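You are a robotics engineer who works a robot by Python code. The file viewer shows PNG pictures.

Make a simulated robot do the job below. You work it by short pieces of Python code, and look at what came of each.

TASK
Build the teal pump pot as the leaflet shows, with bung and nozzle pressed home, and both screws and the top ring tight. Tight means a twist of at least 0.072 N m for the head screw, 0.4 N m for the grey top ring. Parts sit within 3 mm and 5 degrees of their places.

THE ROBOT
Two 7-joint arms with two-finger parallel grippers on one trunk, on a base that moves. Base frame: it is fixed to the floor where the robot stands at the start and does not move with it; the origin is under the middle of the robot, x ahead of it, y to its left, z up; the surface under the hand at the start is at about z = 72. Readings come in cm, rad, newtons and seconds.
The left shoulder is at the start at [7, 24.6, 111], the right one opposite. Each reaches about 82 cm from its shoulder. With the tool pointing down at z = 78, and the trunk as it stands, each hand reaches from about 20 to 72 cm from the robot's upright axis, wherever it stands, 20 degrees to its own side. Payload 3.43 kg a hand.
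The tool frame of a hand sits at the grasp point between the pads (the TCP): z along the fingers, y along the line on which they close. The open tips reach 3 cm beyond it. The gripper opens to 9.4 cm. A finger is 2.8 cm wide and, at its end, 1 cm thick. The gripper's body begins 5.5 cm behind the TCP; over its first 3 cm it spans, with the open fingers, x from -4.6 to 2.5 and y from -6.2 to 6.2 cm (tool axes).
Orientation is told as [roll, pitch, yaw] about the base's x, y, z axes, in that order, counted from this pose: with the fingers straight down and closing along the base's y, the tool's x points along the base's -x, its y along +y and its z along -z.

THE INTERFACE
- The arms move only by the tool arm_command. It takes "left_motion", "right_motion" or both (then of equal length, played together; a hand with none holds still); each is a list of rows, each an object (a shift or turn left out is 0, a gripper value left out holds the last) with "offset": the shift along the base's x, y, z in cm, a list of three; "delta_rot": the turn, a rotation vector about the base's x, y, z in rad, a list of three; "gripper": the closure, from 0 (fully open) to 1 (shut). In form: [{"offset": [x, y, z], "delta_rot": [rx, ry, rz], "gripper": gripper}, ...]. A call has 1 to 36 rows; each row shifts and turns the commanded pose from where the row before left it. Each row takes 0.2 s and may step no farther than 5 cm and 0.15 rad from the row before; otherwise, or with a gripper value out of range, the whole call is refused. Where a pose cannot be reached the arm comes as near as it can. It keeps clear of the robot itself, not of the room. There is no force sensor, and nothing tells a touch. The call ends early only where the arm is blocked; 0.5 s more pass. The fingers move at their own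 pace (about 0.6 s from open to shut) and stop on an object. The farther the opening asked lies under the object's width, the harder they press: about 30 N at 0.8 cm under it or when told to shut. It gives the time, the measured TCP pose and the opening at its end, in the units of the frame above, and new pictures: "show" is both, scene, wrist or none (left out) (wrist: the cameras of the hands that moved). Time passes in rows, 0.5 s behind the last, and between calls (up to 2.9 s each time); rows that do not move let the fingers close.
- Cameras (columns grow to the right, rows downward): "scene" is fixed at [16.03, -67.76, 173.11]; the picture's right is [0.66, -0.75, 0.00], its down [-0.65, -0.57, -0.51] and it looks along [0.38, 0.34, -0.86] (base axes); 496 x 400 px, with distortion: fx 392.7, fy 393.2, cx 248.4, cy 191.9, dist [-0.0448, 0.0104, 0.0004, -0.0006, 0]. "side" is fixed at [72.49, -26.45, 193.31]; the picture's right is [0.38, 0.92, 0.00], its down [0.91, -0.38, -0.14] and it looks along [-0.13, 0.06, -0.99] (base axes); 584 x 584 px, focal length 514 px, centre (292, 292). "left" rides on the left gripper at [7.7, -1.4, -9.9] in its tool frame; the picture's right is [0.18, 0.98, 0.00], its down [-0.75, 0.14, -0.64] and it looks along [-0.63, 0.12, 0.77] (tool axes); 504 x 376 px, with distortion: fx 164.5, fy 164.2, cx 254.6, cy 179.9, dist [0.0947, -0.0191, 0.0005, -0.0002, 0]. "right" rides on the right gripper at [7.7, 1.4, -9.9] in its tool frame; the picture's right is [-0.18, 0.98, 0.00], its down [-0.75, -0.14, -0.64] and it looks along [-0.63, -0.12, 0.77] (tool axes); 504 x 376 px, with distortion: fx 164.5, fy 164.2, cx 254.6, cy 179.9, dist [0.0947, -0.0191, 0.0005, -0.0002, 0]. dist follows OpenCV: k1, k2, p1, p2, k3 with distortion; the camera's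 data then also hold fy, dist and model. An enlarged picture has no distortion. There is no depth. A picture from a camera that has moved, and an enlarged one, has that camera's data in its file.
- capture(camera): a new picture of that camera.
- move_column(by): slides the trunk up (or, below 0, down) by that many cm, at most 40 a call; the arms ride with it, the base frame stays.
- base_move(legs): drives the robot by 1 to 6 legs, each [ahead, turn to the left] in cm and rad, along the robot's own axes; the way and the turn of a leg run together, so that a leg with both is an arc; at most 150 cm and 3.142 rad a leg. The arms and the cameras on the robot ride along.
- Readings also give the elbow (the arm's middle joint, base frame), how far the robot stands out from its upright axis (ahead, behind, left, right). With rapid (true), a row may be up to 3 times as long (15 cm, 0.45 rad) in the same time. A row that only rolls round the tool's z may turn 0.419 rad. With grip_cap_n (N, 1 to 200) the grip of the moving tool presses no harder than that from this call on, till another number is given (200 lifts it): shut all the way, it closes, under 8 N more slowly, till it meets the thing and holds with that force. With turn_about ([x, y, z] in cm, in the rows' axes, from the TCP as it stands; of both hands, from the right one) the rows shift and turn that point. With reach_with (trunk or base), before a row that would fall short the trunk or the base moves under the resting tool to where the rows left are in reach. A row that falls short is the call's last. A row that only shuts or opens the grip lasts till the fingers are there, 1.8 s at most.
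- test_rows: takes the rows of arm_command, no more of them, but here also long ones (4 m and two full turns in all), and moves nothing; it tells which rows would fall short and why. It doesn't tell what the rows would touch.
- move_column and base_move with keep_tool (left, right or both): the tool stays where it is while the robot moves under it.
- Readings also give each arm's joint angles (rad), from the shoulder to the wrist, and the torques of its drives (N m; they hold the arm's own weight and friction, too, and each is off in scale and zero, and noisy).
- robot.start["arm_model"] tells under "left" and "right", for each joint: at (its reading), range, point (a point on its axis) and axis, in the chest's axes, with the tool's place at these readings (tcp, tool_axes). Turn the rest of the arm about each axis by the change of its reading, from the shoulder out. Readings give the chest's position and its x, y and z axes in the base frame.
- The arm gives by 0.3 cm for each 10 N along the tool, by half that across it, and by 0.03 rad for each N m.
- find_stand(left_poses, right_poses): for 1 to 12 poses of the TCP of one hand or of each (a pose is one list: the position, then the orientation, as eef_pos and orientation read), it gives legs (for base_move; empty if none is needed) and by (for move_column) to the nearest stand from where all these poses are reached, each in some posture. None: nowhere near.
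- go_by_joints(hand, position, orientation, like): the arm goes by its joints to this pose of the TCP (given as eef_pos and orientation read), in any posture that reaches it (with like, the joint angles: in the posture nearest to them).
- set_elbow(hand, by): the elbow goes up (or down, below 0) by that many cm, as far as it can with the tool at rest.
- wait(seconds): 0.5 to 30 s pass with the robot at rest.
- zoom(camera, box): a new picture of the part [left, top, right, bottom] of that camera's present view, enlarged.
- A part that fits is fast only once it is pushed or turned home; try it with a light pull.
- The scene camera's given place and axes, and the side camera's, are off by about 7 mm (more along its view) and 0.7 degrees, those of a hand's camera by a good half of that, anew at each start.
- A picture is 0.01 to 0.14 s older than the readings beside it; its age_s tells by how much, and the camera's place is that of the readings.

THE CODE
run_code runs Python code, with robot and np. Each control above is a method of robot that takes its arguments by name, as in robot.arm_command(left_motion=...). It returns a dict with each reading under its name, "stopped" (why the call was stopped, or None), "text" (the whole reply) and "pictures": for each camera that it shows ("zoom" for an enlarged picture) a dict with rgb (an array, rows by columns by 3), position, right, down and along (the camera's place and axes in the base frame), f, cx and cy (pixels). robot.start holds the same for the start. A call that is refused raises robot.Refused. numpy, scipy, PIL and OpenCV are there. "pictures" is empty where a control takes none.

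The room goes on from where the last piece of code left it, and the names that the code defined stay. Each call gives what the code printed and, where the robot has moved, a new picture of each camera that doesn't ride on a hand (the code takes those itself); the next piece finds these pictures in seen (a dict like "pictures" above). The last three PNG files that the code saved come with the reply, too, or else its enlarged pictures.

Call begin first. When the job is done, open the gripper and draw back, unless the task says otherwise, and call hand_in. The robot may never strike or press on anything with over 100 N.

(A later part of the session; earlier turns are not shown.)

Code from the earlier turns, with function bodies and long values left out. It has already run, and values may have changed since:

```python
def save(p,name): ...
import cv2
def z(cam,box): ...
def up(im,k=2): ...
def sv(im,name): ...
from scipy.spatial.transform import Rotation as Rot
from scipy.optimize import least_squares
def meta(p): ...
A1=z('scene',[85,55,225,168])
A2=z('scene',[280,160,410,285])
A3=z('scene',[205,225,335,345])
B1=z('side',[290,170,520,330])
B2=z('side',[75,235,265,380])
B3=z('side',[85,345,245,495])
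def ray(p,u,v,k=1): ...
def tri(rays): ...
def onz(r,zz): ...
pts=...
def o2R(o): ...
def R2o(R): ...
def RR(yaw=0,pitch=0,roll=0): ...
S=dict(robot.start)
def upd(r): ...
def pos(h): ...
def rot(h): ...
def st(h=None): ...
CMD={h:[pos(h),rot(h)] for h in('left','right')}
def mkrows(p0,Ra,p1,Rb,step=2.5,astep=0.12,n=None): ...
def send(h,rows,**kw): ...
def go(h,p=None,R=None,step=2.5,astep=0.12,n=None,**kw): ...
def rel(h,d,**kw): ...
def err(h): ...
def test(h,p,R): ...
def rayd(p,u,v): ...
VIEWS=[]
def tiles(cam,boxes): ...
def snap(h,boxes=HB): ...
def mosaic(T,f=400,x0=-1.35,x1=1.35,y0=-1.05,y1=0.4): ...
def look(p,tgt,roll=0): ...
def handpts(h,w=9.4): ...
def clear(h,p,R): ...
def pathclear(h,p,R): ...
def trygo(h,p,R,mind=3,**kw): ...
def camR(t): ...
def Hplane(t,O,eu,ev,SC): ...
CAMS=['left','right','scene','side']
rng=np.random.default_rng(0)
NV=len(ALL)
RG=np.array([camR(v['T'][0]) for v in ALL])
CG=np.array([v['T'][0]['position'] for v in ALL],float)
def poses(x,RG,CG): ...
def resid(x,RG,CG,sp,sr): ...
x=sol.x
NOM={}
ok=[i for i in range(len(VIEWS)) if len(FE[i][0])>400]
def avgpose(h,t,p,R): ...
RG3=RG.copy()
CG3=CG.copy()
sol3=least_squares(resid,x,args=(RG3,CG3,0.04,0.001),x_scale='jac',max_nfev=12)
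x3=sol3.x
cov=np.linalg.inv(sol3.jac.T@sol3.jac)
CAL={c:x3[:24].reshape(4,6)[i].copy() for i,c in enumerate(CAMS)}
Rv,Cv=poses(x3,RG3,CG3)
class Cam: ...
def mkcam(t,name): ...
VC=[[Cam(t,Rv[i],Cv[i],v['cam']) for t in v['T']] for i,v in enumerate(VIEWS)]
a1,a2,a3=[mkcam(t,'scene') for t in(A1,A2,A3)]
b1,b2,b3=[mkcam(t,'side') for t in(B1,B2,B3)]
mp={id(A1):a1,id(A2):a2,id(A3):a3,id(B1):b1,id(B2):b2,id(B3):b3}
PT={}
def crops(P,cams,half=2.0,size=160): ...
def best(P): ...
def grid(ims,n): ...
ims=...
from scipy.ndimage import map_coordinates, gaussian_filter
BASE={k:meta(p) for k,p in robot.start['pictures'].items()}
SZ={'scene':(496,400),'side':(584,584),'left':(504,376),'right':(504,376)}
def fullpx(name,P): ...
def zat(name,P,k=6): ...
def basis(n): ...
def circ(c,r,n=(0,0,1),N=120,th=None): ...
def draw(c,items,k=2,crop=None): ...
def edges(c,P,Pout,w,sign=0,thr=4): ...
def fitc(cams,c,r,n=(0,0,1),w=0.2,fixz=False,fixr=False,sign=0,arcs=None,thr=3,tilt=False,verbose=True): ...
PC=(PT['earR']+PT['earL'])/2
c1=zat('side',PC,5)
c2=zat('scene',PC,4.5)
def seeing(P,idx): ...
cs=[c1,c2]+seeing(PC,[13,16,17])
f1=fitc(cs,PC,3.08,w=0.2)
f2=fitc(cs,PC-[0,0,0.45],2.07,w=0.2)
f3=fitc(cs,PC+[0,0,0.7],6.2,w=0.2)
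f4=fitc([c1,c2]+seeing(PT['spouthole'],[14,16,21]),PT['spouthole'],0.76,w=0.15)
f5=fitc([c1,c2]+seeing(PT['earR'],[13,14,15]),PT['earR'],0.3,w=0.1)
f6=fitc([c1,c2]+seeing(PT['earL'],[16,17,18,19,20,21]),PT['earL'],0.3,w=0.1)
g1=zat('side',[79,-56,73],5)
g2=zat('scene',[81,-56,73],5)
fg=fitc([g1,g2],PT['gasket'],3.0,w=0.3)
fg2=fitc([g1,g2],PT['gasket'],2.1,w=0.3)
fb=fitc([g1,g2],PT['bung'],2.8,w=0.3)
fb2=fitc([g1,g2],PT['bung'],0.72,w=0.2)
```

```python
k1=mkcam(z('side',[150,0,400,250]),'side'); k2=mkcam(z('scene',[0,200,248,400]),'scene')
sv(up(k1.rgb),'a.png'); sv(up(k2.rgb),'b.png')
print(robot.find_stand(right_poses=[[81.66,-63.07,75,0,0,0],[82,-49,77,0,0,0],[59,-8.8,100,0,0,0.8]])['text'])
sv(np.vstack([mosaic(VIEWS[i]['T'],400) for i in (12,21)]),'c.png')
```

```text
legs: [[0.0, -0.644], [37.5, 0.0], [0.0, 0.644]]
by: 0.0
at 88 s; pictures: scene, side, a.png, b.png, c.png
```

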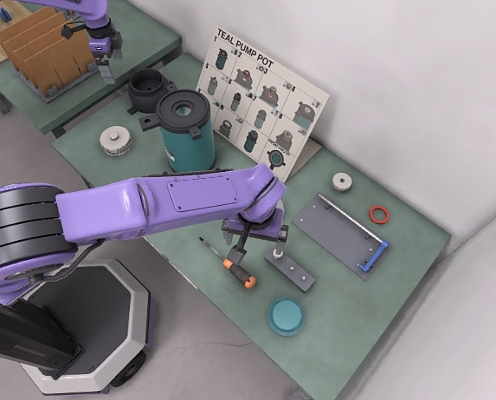

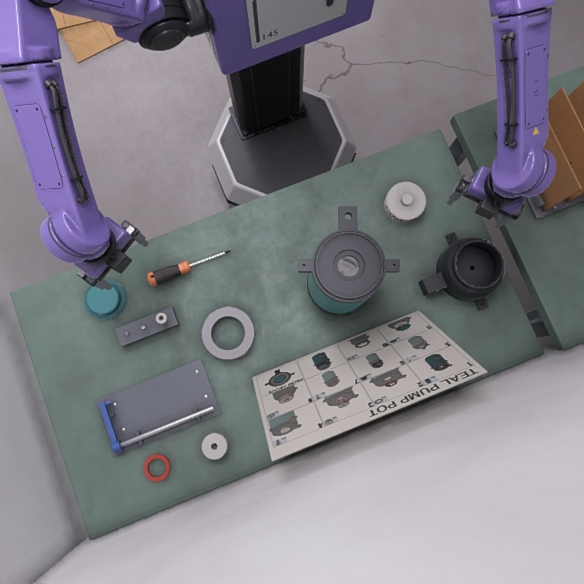

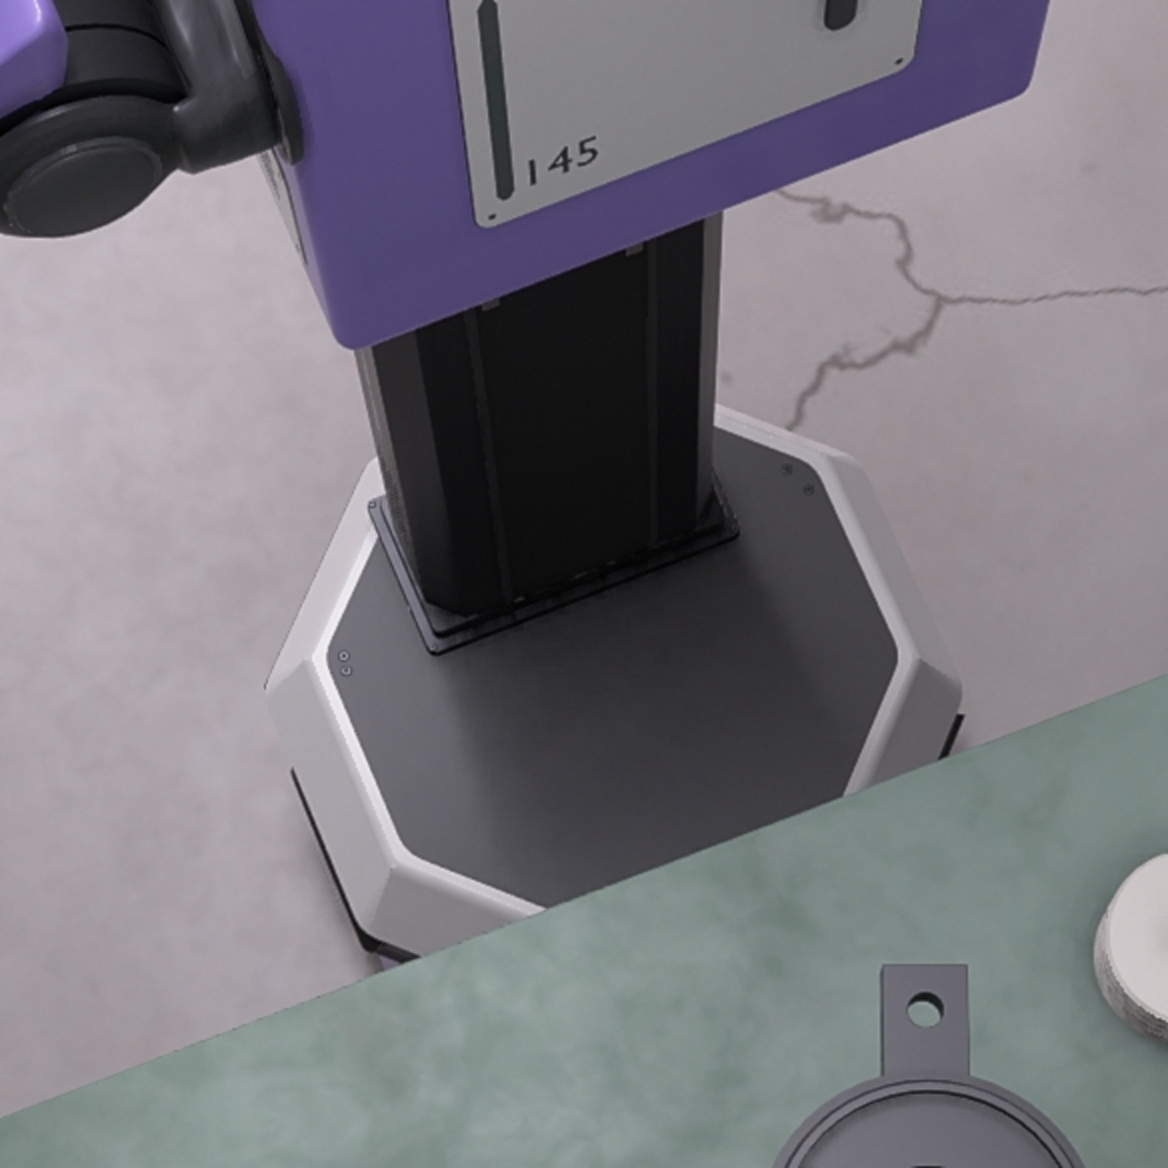

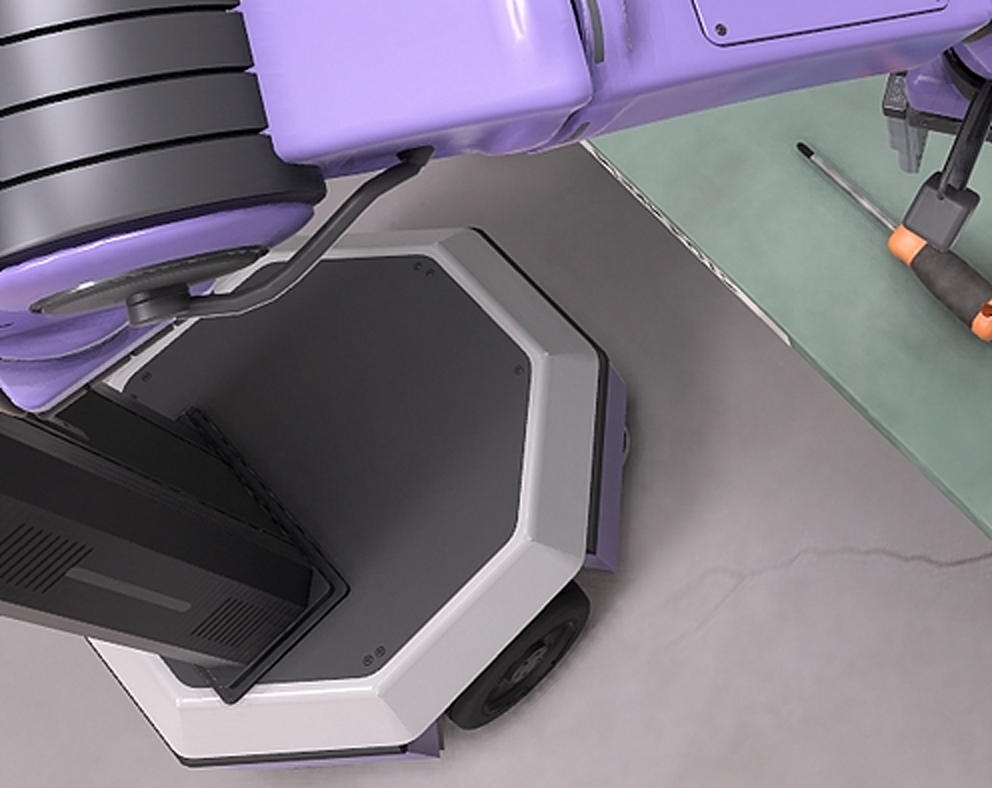

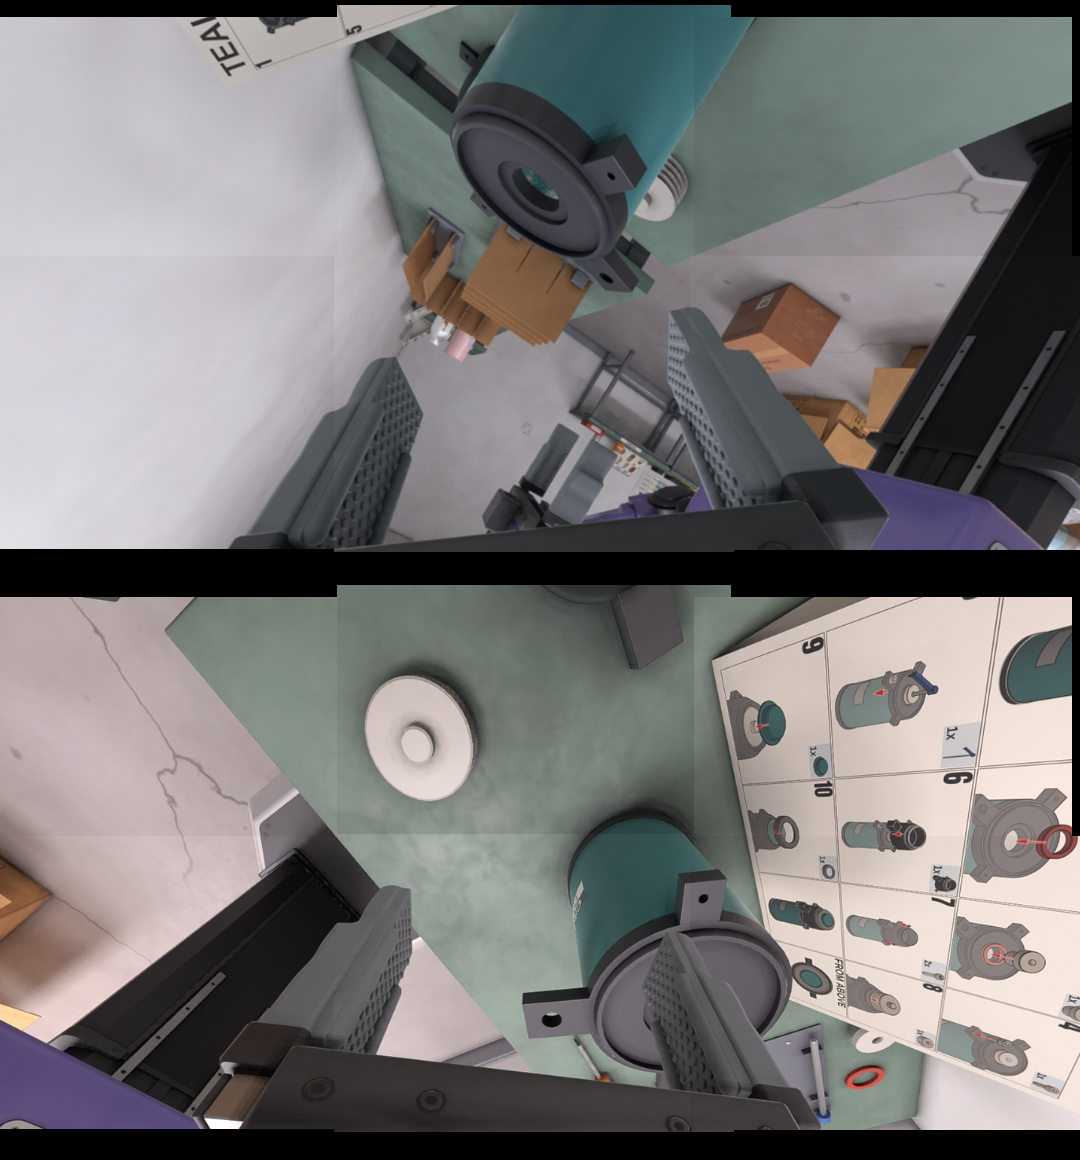

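```python
print(tri([k1.ray(437,655,2),k2.ray(348,592,2)]))
for zz in(85,90,95,100): print(zz,onz(k1.ray(345,348,2),zz),onz(k1.ray(1030,90,2),zz))
AM=robot.start['arm_model']
def fk(h,q,full=False):
    m=AM[h]; R=np.eye(3); t=np.zeros(3); P=[];AX=[]
    for i in range(7):
        a=np.array(m['axis'][i]);a=a/np.linalg.norm(a);p=np.array(m['point'][i]); P.append(R@p+t); AX.append(R@a)
        Ri=Rot.from_rotvec(a*(q[i]-m['at'][i])).as_matrix(); t=R@(p-Ri@p)+t; R=R@Ri
    pp=R@np.array(m['tcp'])+t; Rt=R@np.array(m['tool_axes']).T
    return (pp,Rt,np.array(P),np.array(AX)) if full else (pp,Rt)
def chest(): return np.array(S['chest position']),np.array(S['chest axes']).T
def fkw(h,q=None):
    c,Rc=chest(); p,R=fk(h,S[h+'_joint angles'] if q is None else q); return c+Rc@p,Rc@R
for h in('left','right'):
    p,R=fkw(h); print(p-pos(h),Rot.from_matrix(R@rot(h).T).as_rotvec())
def jac(h,q):
    p,R,P,AX=fk(h,q,True); return np.vstack([np.cross(AX,p-P).T,AX.T])
def ik(h,p,R,q0,c=None,Rc=None,wq=1e-3,marg=0.05):
    if c is None: c,Rc=chest()
    if Rc is None: Rc=np.eye(3)
    pl=Rc.T@(np.array(p,float)-c); Rl=Rc.T@R; rg=np.array(AM[h]['range']); q0=np.clip(q0,rg[:,0]+marg+1e-3,rg[:,1]-marg-1e-3)
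    def f(q):
        a,b=fk(h,q); return np.r_[a-pl,20*Rot.from_matrix(b@Rl.T).as_rotvec(),wq*(q-q0)]
    def J(q):
        j=jac(h,q); return np.vstack([j[:3],20*j[3:],wq*np.eye(7)])
    s=least_squares(f,q0,J,bounds=(rg[:,0]+marg,rg[:,1]-marg),max_nfev=60)
    return s.x,np.linalg.norm(s.fun[:6])
def iks(h,p,R,c=None,Rc=None,N=25):
    rg=np.array(AM[h]['range']); out=[]
    if c is None: c,Rc=chest()
    if Rc is None: Rc=np.eye(3)
    for k in range(N):
        q,e=ik(h,p,R,rng.uniform(rg[:,0],rg[:,1]),c,Rc)
        if e<0.02: out.append((np.minimum(q-rg[:,0],rg[:,1]-q).min(),q,c+Rc@fk(h,q,True)[2][3]))
    out.sort(key=lambda a:-a[0]); return out
for m,q,e in iks('right',[20,-50,86],RR(30))[:8]: print(round(m,2),q,e)
print(test('right',[20,-50,86],RR(30)))
```

```text
(array([ -5.47 , -11.838,  23.721]), [0.066, 0.066])
85 [  6.5   -15.352  85.   ] [ 6.774 20.719 85.   ]
90 [  9.557 -15.866  90.   ] [ 9.818 18.533 90.   ]
95 [ 12.614 -16.379  95.   ] [12.863 16.348 95.   ]
100 [ 15.672 -16.892 100.   ] [ 15.907  14.162 100.   ]
[ 0.086 -0.12  -0.009] [-0.001  0.001  0.001]
[0.218 0.001 0.126] [ 0.001 -0.002  0.   ]
0.14 [ 2.747  0.295 -1.043  2.377  0.683 -0.43  -2.014] [ 18.81  -35.507 135.272]
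0.14 [ 2.633  0.231 -1.044  2.377  0.97  -0.515 -2.208] [ 21.794 -33.765 134.344]
0.14 [ 2.552  0.185 -1.05   2.377  1.135 -0.591 -2.298] [ 23.855 -32.491 133.398]
0.14 [ 2.175 -0.016 -1.123  2.377  1.652 -1.007 -2.404] [ 31.655 -26.855 126.364]
0.14 [ 1.075  2.392  1.603  2.377 -1.179 -1.293 -0.179] [ -9.756 -46.548 120.17 ]
0.14 [1.147 2.391 1.567 2.377 1.193 1.351 2.221] [-10.412 -46.558 118.829]
0.14 [ 1.422  2.406  1.43   2.377 -1.202 -1.579 -0.081] [-12.283 -46.257 113.441]
0.14 [-0.781  0.459 -2.065  2.377 -1.001 -2.678  0.354] [ -9.4   -39.824  92.36 ]
every row is in reach
at 88 s; pictures: scene, side
```

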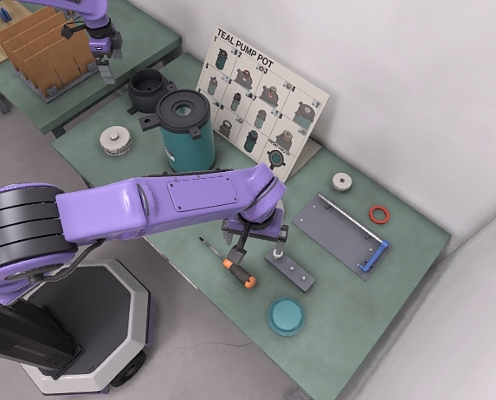

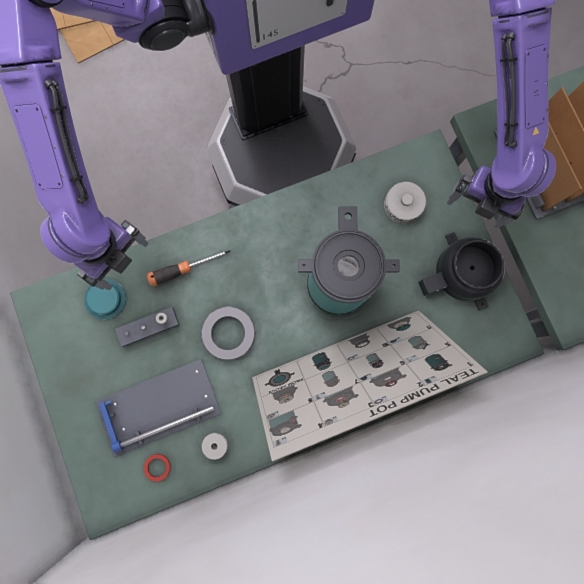

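```python
go('right',[22,-52,98],RR(30),step=3)
go('right',[20,-52,84],RR(30),step=3)
st('right')
p=robot.capture(camera='right')['pictures']['right']; sv(up(p['rgb']),'a.png')
v=snap('right'); sv(mosaic(v['T']),'b.png')
```

```text
right [ 19.96 -52.49  83.92] [-0.11  0.   29.85] w 9.41 q [ 2.733  0.421 -1.047  2.283  0.595 -0.389 -1.986] tq [ 5.73 -8.56 -1.06 -3.09 -0.05  0.13 -0.07] elb [18.72, -38.86, 133.83]
at 92 s; pictures: scene, side, a.png, b.png
```

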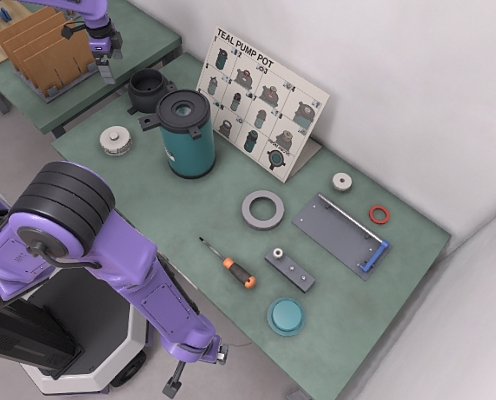

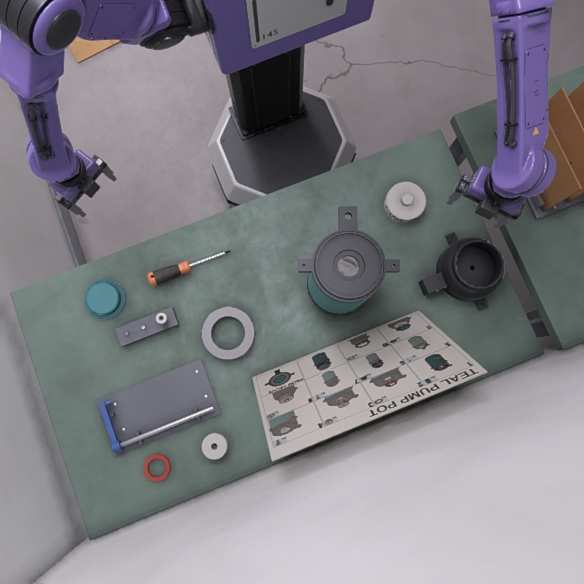

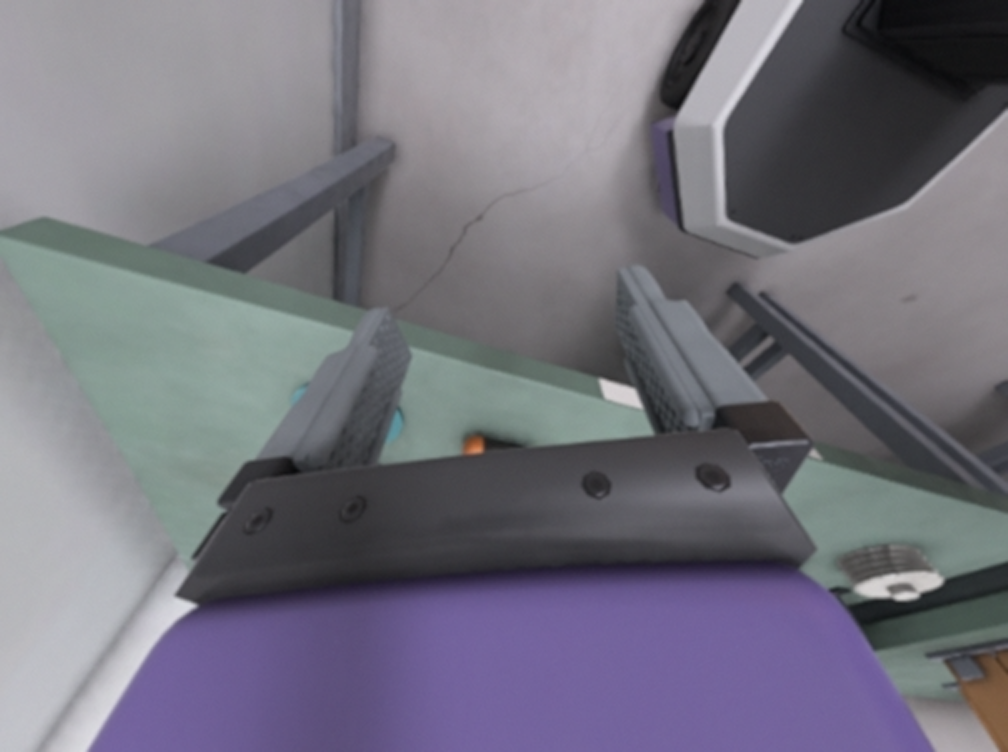

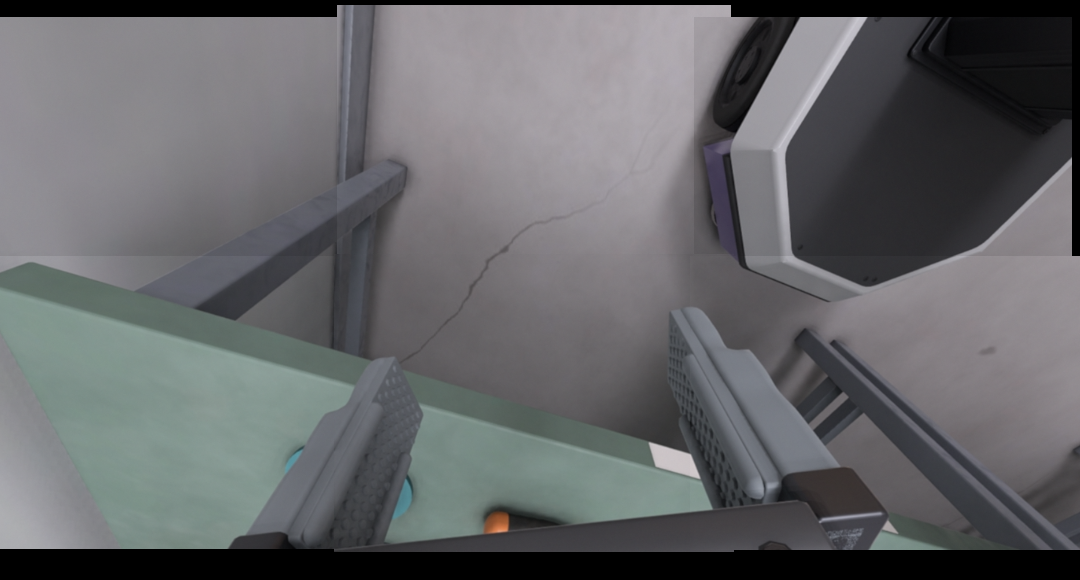

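```python
cv=[mkcam(t,'right') for t in v['T']]
def mray(c,u,vv,f=400,x0=-1.35,y0=-1.05):
    d=c.R@np.array([u/f+x0,vv/f+y0,1]); return c.C,d/np.linalg.norm(d)
print('skirting',onz(mray(cv[0],372,60),0),onz(mray(cv[0],362,330),0),'leg',onz(mray(cv[0],405,175),0),onz(mray(cv[0],803,338),0))
sd=mkcam(robot.capture(camera='side')['pictures']['side'],'side')
for uv in [(11,293),(441,130),(543,353),(91,539)]: print(onz(sd.ray(*uv),72))
for c in ([26,-10,111],[26,-10,106],[24,-12,104]):
    print(c)
    for m,q,e in iks('right',[81.66,-63.07,75.2],RR(0),np.array(c,float))[:5]: print(round(m,2),q,e)
print('pot')
for m,q,e in iks('right',[59,-8.8,98.5],RR(67),np.array([26,-10,120.]))[:8]: print(round(m,2),q,e)
```

```text
skirting [ 19.769 -83.702   0.   ] [ 74.097 -82.326   0.   ] leg [ 35.385 -76.143   0.   ] [38.172 26.031  0.   ]
[ 31.098 -81.092  72.   ]
[33.304 30.417 72.   ]
[92.459 29.037 72.   ]
[ 90.465 -82.031  72.   ]
[26, -10, 111]
0.86 [ 1.791  0.639  0.121  0.897 -0.049 -1.032 -0.118] [ 56.522 -51.587 113.272]
0.86 [ 1.164  0.983  1.71   0.897 -1.178 -1.516  0.347] [ 50.133 -57.088 104.09 ]
0.8 [ 1.762  0.401 -0.33   0.897  0.603 -1.032 -0.388] [ 59.33  -46.784 113.268]
0.65 [ 1.682  0.253 -0.624  0.897  1.055 -1.122 -0.516] [ 60.686 -43.532 111.686]
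0.62 [ 1.658  0.223 -0.692  0.897  1.157 -1.151 -0.535] [ 60.905 -42.844 111.158]
[26, -10, 106]
0.97 [ 1.878  0.865  0.499  1.003 -0.532 -1.22   0.164] [ 52.705 -55.728 109.537]
0.95 [ 1.304  1.055  1.618  1.003 -1.104 -1.606  0.424] [ 49.277 -58.346 101.721]
0.68 [ 1.15   1.041  1.883  1.003 -1.202 -1.695  0.456] [ 48.929 -58.178  99.882]
0.45 [1.949 0.731 0.207 1.004 2.28  1.12  2.553] [ 54.475 -53.48  111.435]
0.39 [ 0.988  0.087 -2.179  1.003 -1.456  2.12   1.575] [ 57.831 -39.538  91.67 ]
[24, -12, 104]
0.94 [ 1.724  0.928  0.924  0.971 -0.771 -1.424  0.345] [ 50.277 -58.376 105.182]
0.94 [ 1.961  0.66   0.194  0.97  -0.185 -1.171  0.054] [ 53.569 -53.917 110.156]
0.94 [ 1.413  0.994  1.51   0.97  -1.045 -1.63   0.463] [ 48.991 -59.278 100.976]
0.94 [ 1.369  0.995  1.589  0.97  -1.077 -1.657  0.474] [ 48.88  -59.284 100.418]
0.6 [ 1.852  0.2   -0.62   0.97   0.975 -1.206 -0.417] [ 58.59  -44.053 109.482]
pot
0.43 [ 2.32   0.087  0.948  2.087 -0.739 -0.986  0.623] [ 55.444 -34.739 138.528]
0.43 [ 1.103  0.319  1.858  2.087 -0.984 -2.42   1.404] [ 58.704 -41.002 107.971]
0.43 [ 1.587  0.366  1.483  2.087 -1.035 -1.801  1.115] [ 61.085 -42.207 120.223]
0.43 [ 1.956  0.283  1.201  2.087 -0.96  -1.391  0.917] [ 59.866 -40.049 129.768]
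0.43 [ 1.924  0.295  1.225  2.087 -0.971 -1.427  0.937] [ 60.091 -40.356 128.934]
0.36 [1.068 0.309 1.884 2.087 0.24  2.477 2.643] [ 58.352 -40.737 107.116]
0.33 [ 2.514 -0.071  0.833  2.087 -0.477 -0.789  0.352] [ 51.455 -30.371 142.105]
0.14 [ 0.943  0.263  1.977  2.087 -0.866 -2.726  1.59 ] [ 56.871 -39.53  104.119]
at 92 s; pictures: none, as the robot has not moved
```

```python
def sync(h): CMD[h]=[pos(h),rot(h)]
def gbj(h,p,R,like=None):
    kw={} if like is None else {'like':[float(a) for a in like]}
    r=upd(robot.go_by_joints(hand=h,position=[float(a) for a in p],orientation=[float(a) for a in R2o(R)],**kw))
    if r['stopped']: print('STOPPED',r['stopped']); sync(h); raise RuntimeError('stopped')
    CMD[h]=[np.array(p,float),R]; return r
go('right',[22,-52,104],RR(20),step=4)
q,e=ik('right',[38,-42,106],RR(0),np.array([2.0,0.9,1.0,1.9,-0.9,-1.5,0.8])); print(q,e,fk('right',q,True)[2][3]+chest()[0])
r=gbj('right',[38,-42,106],RR(0),q); print(err('right'))
go('left',[55,20,110],RR(-30),step=4)
go('left',[36,28,112],RR(-20),step=4)
st()
print(S['stands out'])
```

```text
[ 2.258  1.583  1.311  2.026 -0.351 -2.557  1.511] 2.0301728278562064e-07 [  9.356 -53.688 111.936]
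(array([ 0.07,  0.08, -0.07]), array([ 0.057, -0.115,  0.   ]))
left [ 35.73  28.38 111.85] [ -0.06  -0.29 -19.71] w 9.41 q [ 2.981  1.15   0.691  2.142 -0.194 -2.149  1.206] tq [ 6.   -8.13  6.22 -5.32 -0.06  0.15  0.04] elb [11.52, 50.25, 124.12]
right [ 38.03 -41.9  105.98] [0.11 0.   0.  ] w 9.41 q [ 2.485  1.585  1.094  2.025 -0.333 -2.576  1.527] tq [ 7.08 -9.06  7.28 -1.06 -0.05  0.06 -0.01] elb [9.23, -53.5, 111.81]
[42.8, 27.2, 58.1, 59.9]
at 102 s; pictures: scene, side
```

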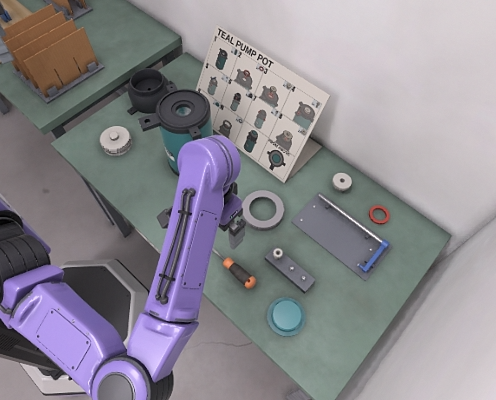

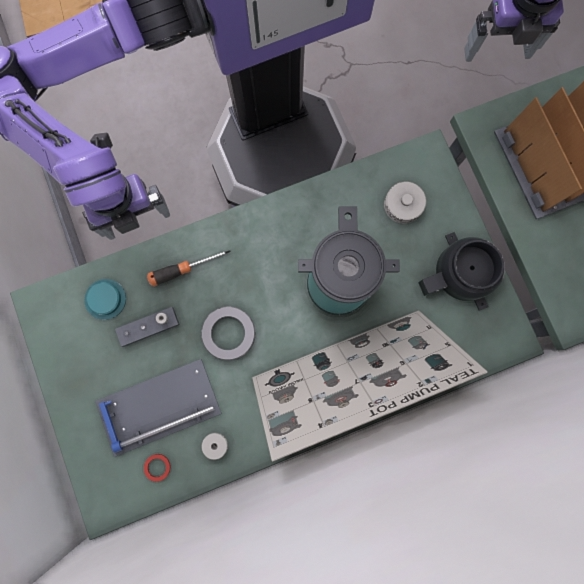

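```python
def base(legs,**kw):
    r=upd(robot.base_move(legs=legs,**kw)); print(r['stopped'],S['robot x, y, heading'],S['chest position']); sync('left');sync('right'); return r
r=base([[0,-0.372],[27.9,0],[0,0.367]]); print(r['text'])
```

```text
None [25.51, -9.64, 0.001] [25.72, -10.09, 110.61]
time_s: 106.8
left_eef_pos: [61.46, 18.19, 111.74]
left_orientation: [0.0, 0.004, -0.343]
left_grip_width: 9.41
left_joint angles: [2.974, 1.15, 0.698, 2.142, -0.188, -2.155, 1.213]
left_joint torques: [5.63, -7.95, 6.39, -4.9, -0.16, 0.31, -0.02]
left_elbow: [37.09, 40.17, 123.6]
right_eef_pos: [63.85, -52.09, 106.01]
right_orientation: [0.002, -0.002, 0.002]
right_grip_width: 9.41
right_joint angles: [2.485, 1.585, 1.093, 2.023, -0.335, -2.576, 1.524]
right_joint torques: [7.3, -8.32, 7.46, -0.98, 0.04, 0.03, 0.02]
right_elbow: [35.4, -63.84, 111.61]
trunk travel left (down, up): [-68.7, 15.3]
robot x, y, heading: [25.51, -9.64, 0.001]
stands out: [42.8, 27.2, 58.1, 59.9]
chest position: [25.72, -10.09, 110.61]
chest axes: [[1.0, 0.0013, -0.0002], [-0.0013, 1.0, -0.0002], [0.0002, 0.0002, 1.0]]
at 107 s; pictures: scene, side
```

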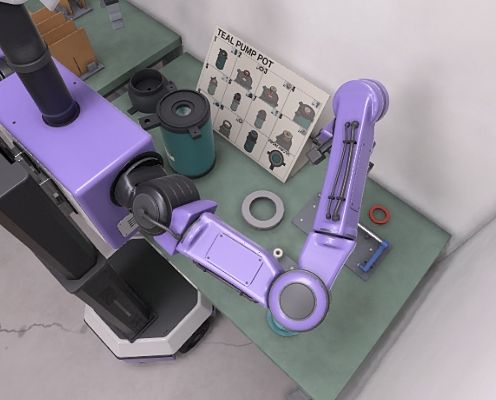

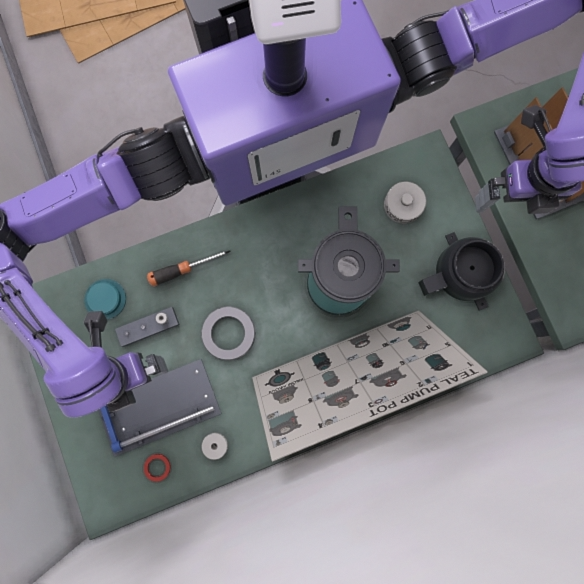

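```python
go('right',[66,-56,84],RR(0),step=3); st('right')
def zc(h,P,k=6): return zat(h,P,k)
GK=np.array([81.657,-63.07,72.7]); BG=np.array([82.087,-48.897,75.55])
ca=zat('right',GK,6); cb=zat('right',BG-[0,0,1.5],6); cc=zat('right',[69,-67.5,74],3)
print(fitc([ca],GK,2.06,fixz=True,w=0.3)); print(fitc([cb],BG,0.745,fixz=True,w=0.3))
sv(draw(ca,[circ(GK,2.94,N=40)]),'a.png'); sv(draw(cb,[circ(BG,0.745,N=20)]),'b.png'); sv(draw(cc,[PT['pin']]),'c.png')
```

```text
right [ 65.84 -56.29  83.88] [0.11 0.06 0.06] w 9.41 q [ 2.309  1.672  0.649  1.944 -1.18  -1.709  0.834] tq [ 6.92 -7.89  8.01  0.74 -0.06  0.12 -0.04] elb [33.51, -63.67, 108.4]
circle [ 81.589 -63.066  72.7  ] r 2.031  n [120] med px 0.06
[ 81.589 -63.066  72.7     2.031   0.      0.   ]
circle [ 82.031 -48.909  75.55 ] r 0.747  n [115] med px 0.11
[ 82.031 -48.909  75.55    0.747   0.      0.   ]
at 109 s; pictures: scene, side, a.png, b.png, c.png
```

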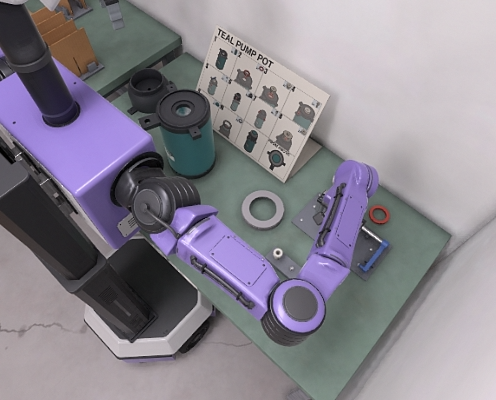

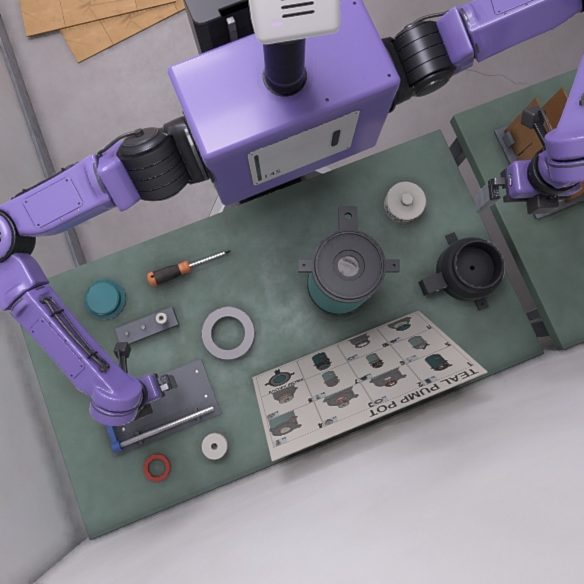

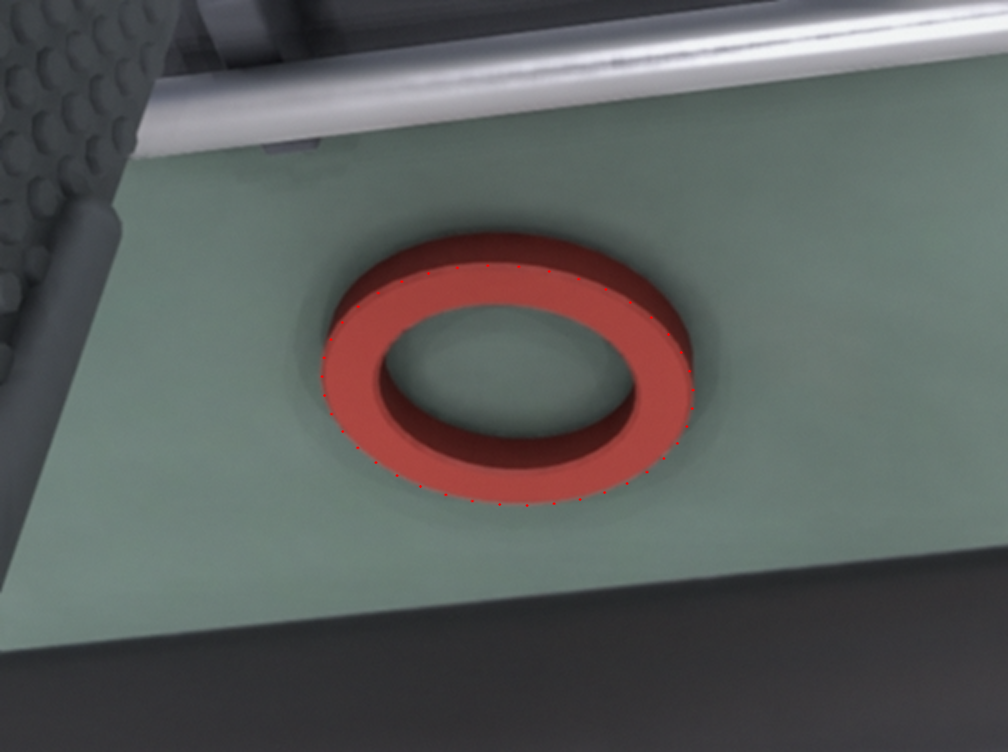

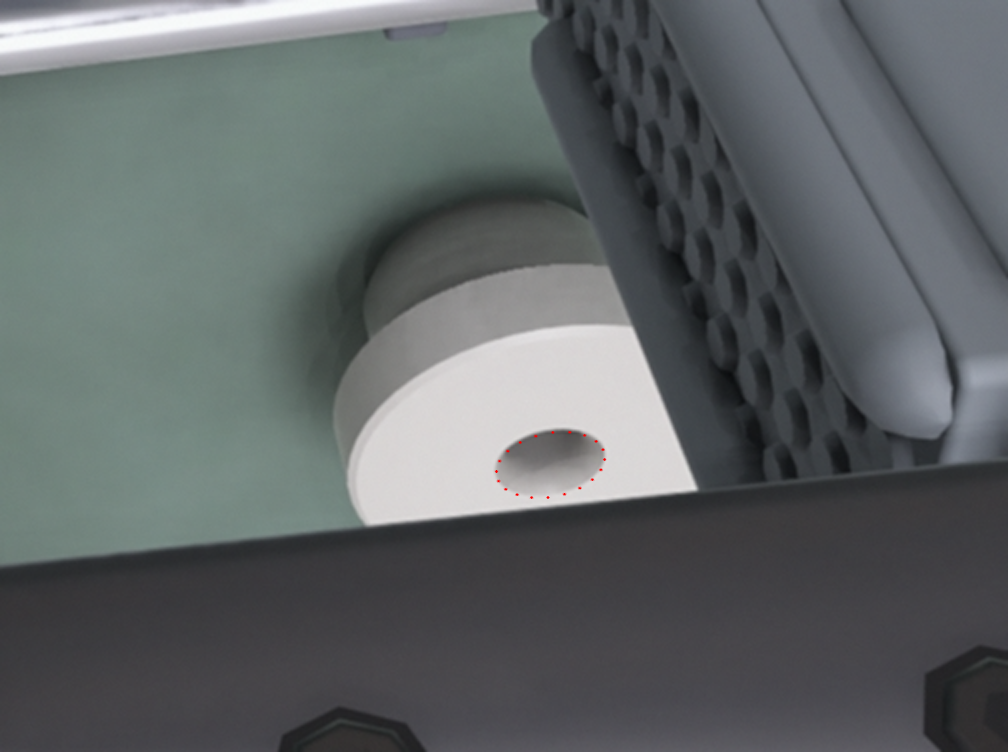

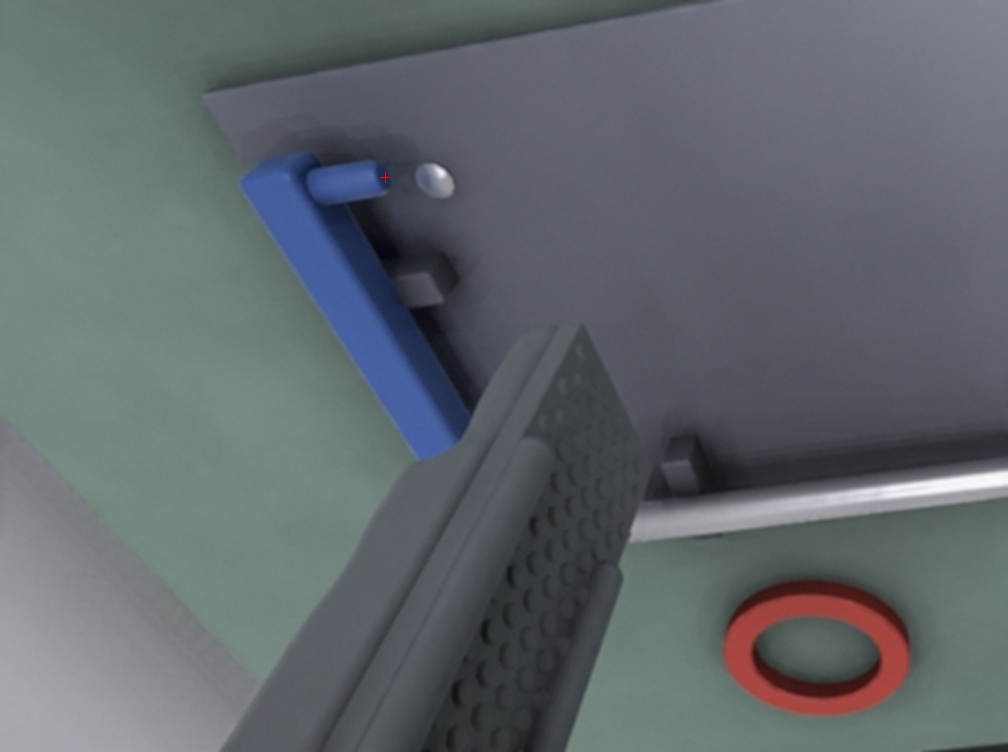

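```python
def totool(c,r): return c.hR.T@(r[0]-c.hp), c.hR.T@r[1]
for uv in[(582,325),(652,465),(540,440),(615,568)]:
    o,d=totool(cc,cc.ray(*uv,2)); print(o+d*(-4.705-o[1])/d[1])
# gasket bottom edge / bung profile
def vprof(c,axis_xy,u,v,r,k=2):
    o,d=c.ray(u,v,k); a=d[:2]@d[:2]; oc=o[:2]-axis_xy; b=2*oc@d[:2]; cq=oc@oc-r*r; D=b*b-4*a*cq
    if D<0: return None
    return [ (o+d*s) for s in((-b-np.sqrt(D))/2/a,(-b+np.sqrt(D))/2/a)]
print('gasket bottom',vprof(ca,np.array([81.589,-63.066]),497,233,2.94)[0],vprof(ca,np.array([81.589,-63.066]),517,437,2.04)[1])
print('bung flange bottom',vprof(cb,np.array([82.03,-48.91]),520,268,2.8)[0],'top',vprof(cb,np.array([82.03,-48.91]),530,327,2.8)[0])
print('bung bottom',[np.linalg.norm(onz(cb.ray(*uv,2),72)[:2]-[82.03,-48.91]) for uv in[(500,200),(440,210),(385,250)]])
def est(h):
    t=robot.capture(camera=h)['pictures'][h]; c=mkcam(t,h); return c.hp,c.hR
def servo(h,p,R=None,tol=0.05,atol=0.15,it=4,axes=(1,1,1),verbose=True,**kw):
    p=np.array(p,float); R=CMD[h][1] if R is None else R
    for k in range(it+1):
        hp,hR=est(h); e=(p-hp)*np.array(axes); er=Rot.from_matrix(R@hR.T).as_rotvec()
        if (np.linalg.norm(e)<tol and np.degrees(np.linalg.norm(er))<atol) or k==it: break
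        go(h,CMD[h][0]+e,Rot.from_rotvec(er).as_matrix()@CMD[h][1],**kw)
    if verbose: print('servo',k,'at',hp,'err',e,np.degrees(er),'cmd-',CMD[h][0]-hp)
    return hp,hR
def grip(h,g,cap=None,extra=0):
    kw={} if cap is None else {'grip_cap_n':cap}
    r=send(h,[{'gripper':float(g)}]+[{}]*0+[{'offset':[0,0,0]}]*extra,**kw); return S[h+'_grip_width']
def wid(w): return float(np.clip(1-w/9.41,0,1))
print(test('right',[81.65,-63.07,80],RR(0)))
go('right',[81.65,-63.07,82],RR(0),step=2.5)
print(grip('right',wid(7.6)))
servo('right',[81.65,-63.07,78],RR(0))
st('right')
ca=zat('right',GK,3.5); f=fitc([ca],GK,2.06,fixz=True,w=0.3)
sv(draw(ca,[circ(GK,2.94,N=40)]),'a.png')
```

```text
[ 1.419 -4.705  2.757]
[-1.23  -4.705  2.819]
[ 1.148 -4.705  0.47 ]
[-1.218 -4.705  0.525]
gasket bottom [ 78.702 -62.509  72.099] [ 83.582 -63.502  72.032]
bung flange bottom [ 79.237 -49.108  74.355] top [ 79.25  -49.242  75.395]
bung bottom [np.float64(1.6969727196037052), np.float64(1.7932501060539554), np.float64(1.7970627116976863)]
every row is in reach
7.59
servo 4 at [ 81.597 -63.058  77.794] err [ 0.053 -0.012  0.206] [ 0.291  0.011 -0.104] cmd- [-0.031  0.225  0.102]
right [ 81.61 -62.97  77.81] [-0.34 -0.06  0.11] w 7.59 q [ 1.745  0.904  0.696  0.967 -0.665 -1.244  0.208] tq [15.24 -1.58  4.85 -3.98 -0.08  0.1   0.  ] elb [52.45, -56.13, 111.64]
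circle [ 81.694 -63.161  72.7  ] r 2.052  n [120] med px 0.25
at 115 s; pictures: scene, side, a.png
```

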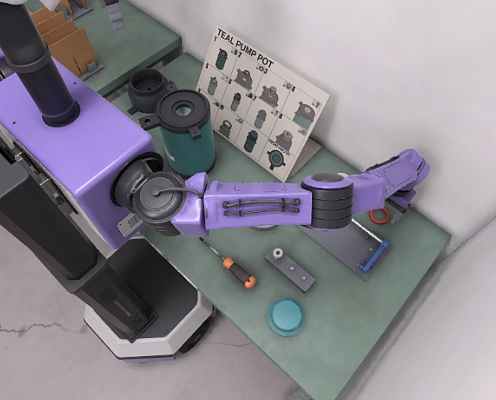

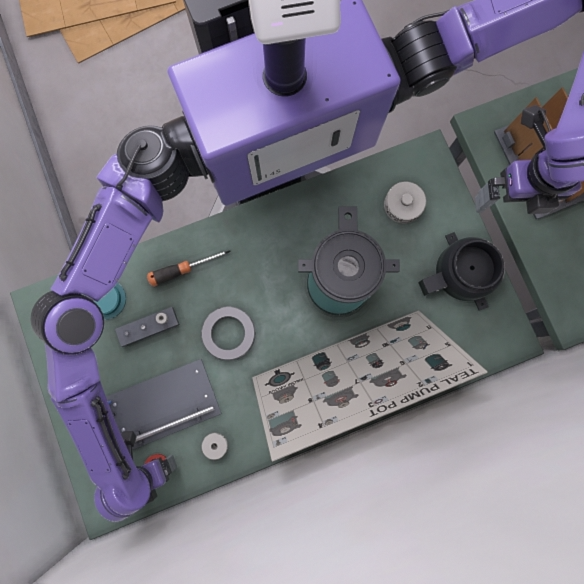

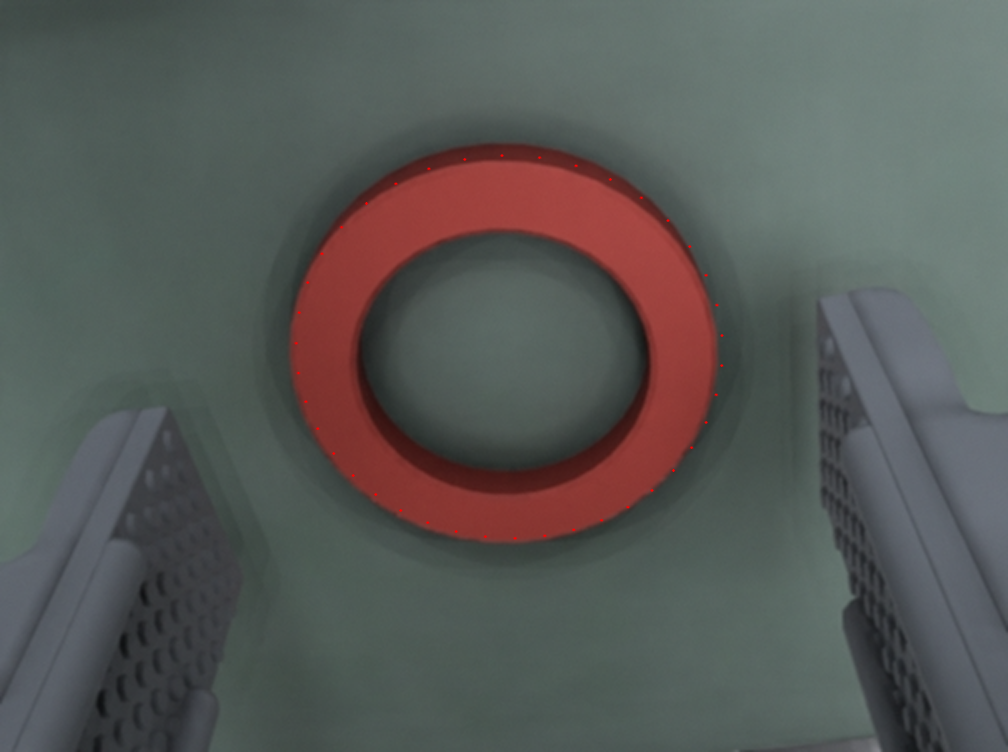

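```python
for uv in[(165,407),(820,298)]:
    o,d=totool(ca,ca.ray(*uv,2)); print(o+d*(1.4-o[0])/d[0], o+d*(np.sign(uv[0]-500)*3.795-o[1])/d[1])
print(ca.hR.T@(f[:3]-ca.hp))
for k in range(3):
    rel('right',[0,-0.03,-0.75],step=0.4); hp,hR=est('right'); print(hp,CMD['right'][0]-hp,S['right_joint torques'])
ca=zat('right',GK,2.5); f=fitc([ca],GK,2.06,fixr=True,w=0.3); print(ca.hR.T@(f[:3]-ca.hp))
f=fitc([ca],GK,2.06,fixz=True,w=0.3); print(ca.hR.T@(f[:3]-ca.hp))
sv(draw(ca,[circ(GK,2.94,N=40)]),'a.png')
```

```text
[ 1.4   -3.893  2.851] [ 1.512 -3.795  2.637]
[1.4   3.878 2.865] [1.642 3.795 2.403]
[-0.096 -0.077  5.095]
[ 81.542 -62.936  77.139] [0.024 0.073 0.007] [14.54, -2.52, 4.96, -4.59, -0.01, 0.11, -0.07]
[ 81.523 -62.957  76.341] [0.043 0.063 0.055] [14.55, -2.05, 4.86, -4.56, 0.05, 0.09, -0.08]
[ 81.478 -62.95   75.441] [0.088 0.027 0.205] [14.71, -1.7, 4.65, -4.65, -0.03, 0.1, -0.08]
circle [ 81.757 -63.048  72.575] r 2.060  n [120] med px 0.05
[-0.281 -0.083  2.866]
circle [ 81.675 -63.03   72.7  ] r 2.040  n [120] med px 0.18
[-0.199 -0.066  2.742]
at 117 s; pictures: scene, side, a.png
```

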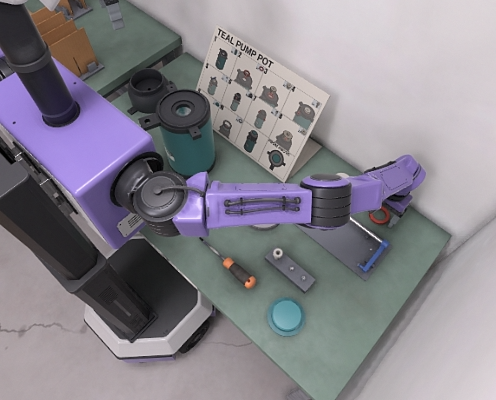

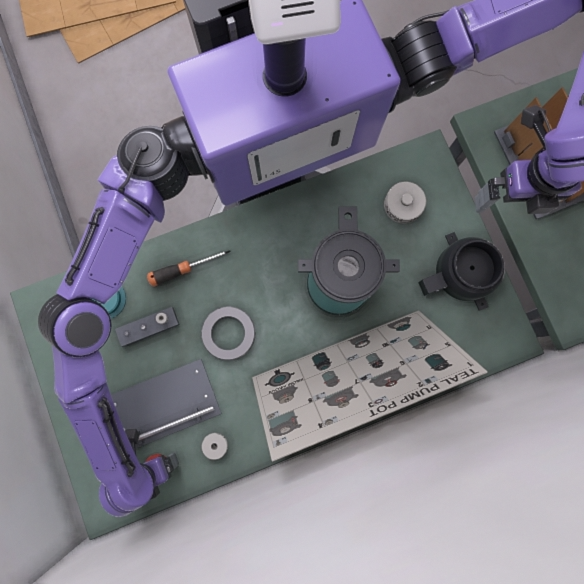

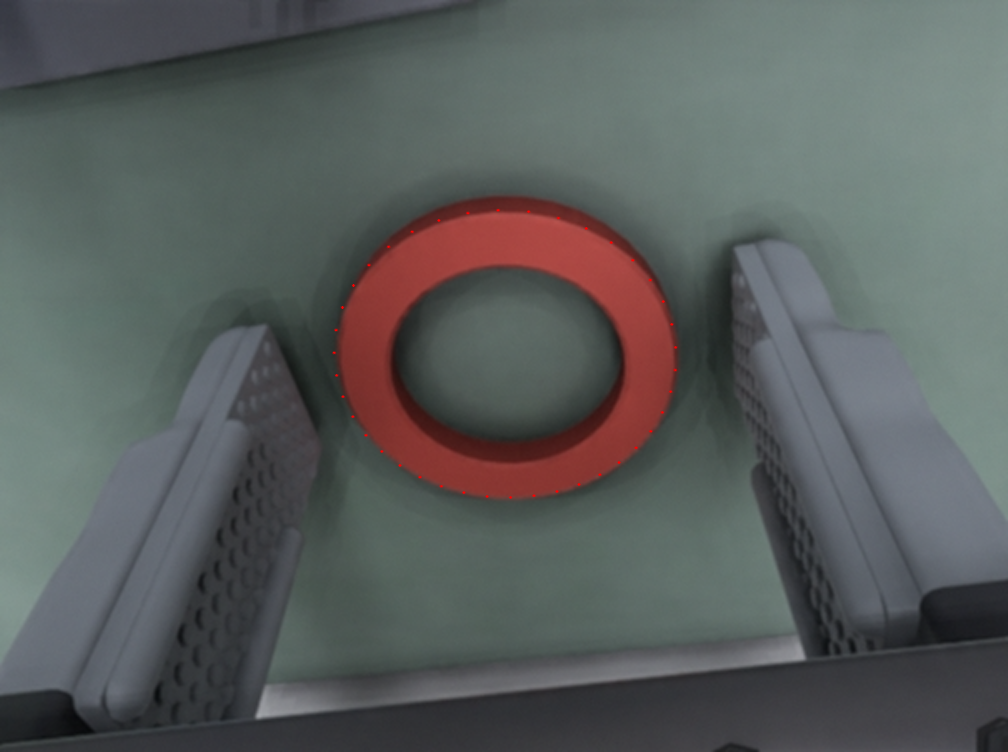

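```python
rel('right',[0.15,-0.04,-0.32],step=0.2); hp,hR=est('right'); print(hp,CMD['right'][0]-hp,S['right_joint torques'])
ca=zat('right',GK,2.5); f=fitc([ca],GK,2.04,fixr=True,w=0.3); print(ca.hR.T@(f[:3]-ca.hp))
print(grip('right',1,cap=12))
rel('right',[0,0,3],step=1); print(S['right_grip_width'])
def intool(h,pt,r,k=2.5,n=(0,0,1),**kw):
    c=zat(h,pos(h)+rot(h)@np.array(pt,float),k)
    ct=Cam(c.t,c.hR.T@c.R,c.hR.T@(c.C-c.hp),'tool')
    return ct,fitc([ct],pt,r,n=n,**kw)
ct,f=intool('right',[-0.1,0,2.5],2.04,w=0.3,tilt=True,fixr=True)
sv(draw(ct,[circ(f[:3],f[3],N=40),circ(f[:3],2.92,N=40)]),'a.png')
```

```text
[ 81.636 -62.933  75.12 ] [ 0.08  -0.03   0.207] [14.81, -1.51, 4.81, -4.53, 0.05, 0.08, -0.06]
circle [ 81.635 -63.073  72.675] r 2.040  n [120] med px 0.13
[-0.001 -0.127  2.446]
5.85
5.82
circle [-0.239 -0.056  3.051] r 2.040 ('tilt deg', array([-1.584,  5.666])) n [120] med px 0.26
at 120 s; pictures: scene, side, a.png
```

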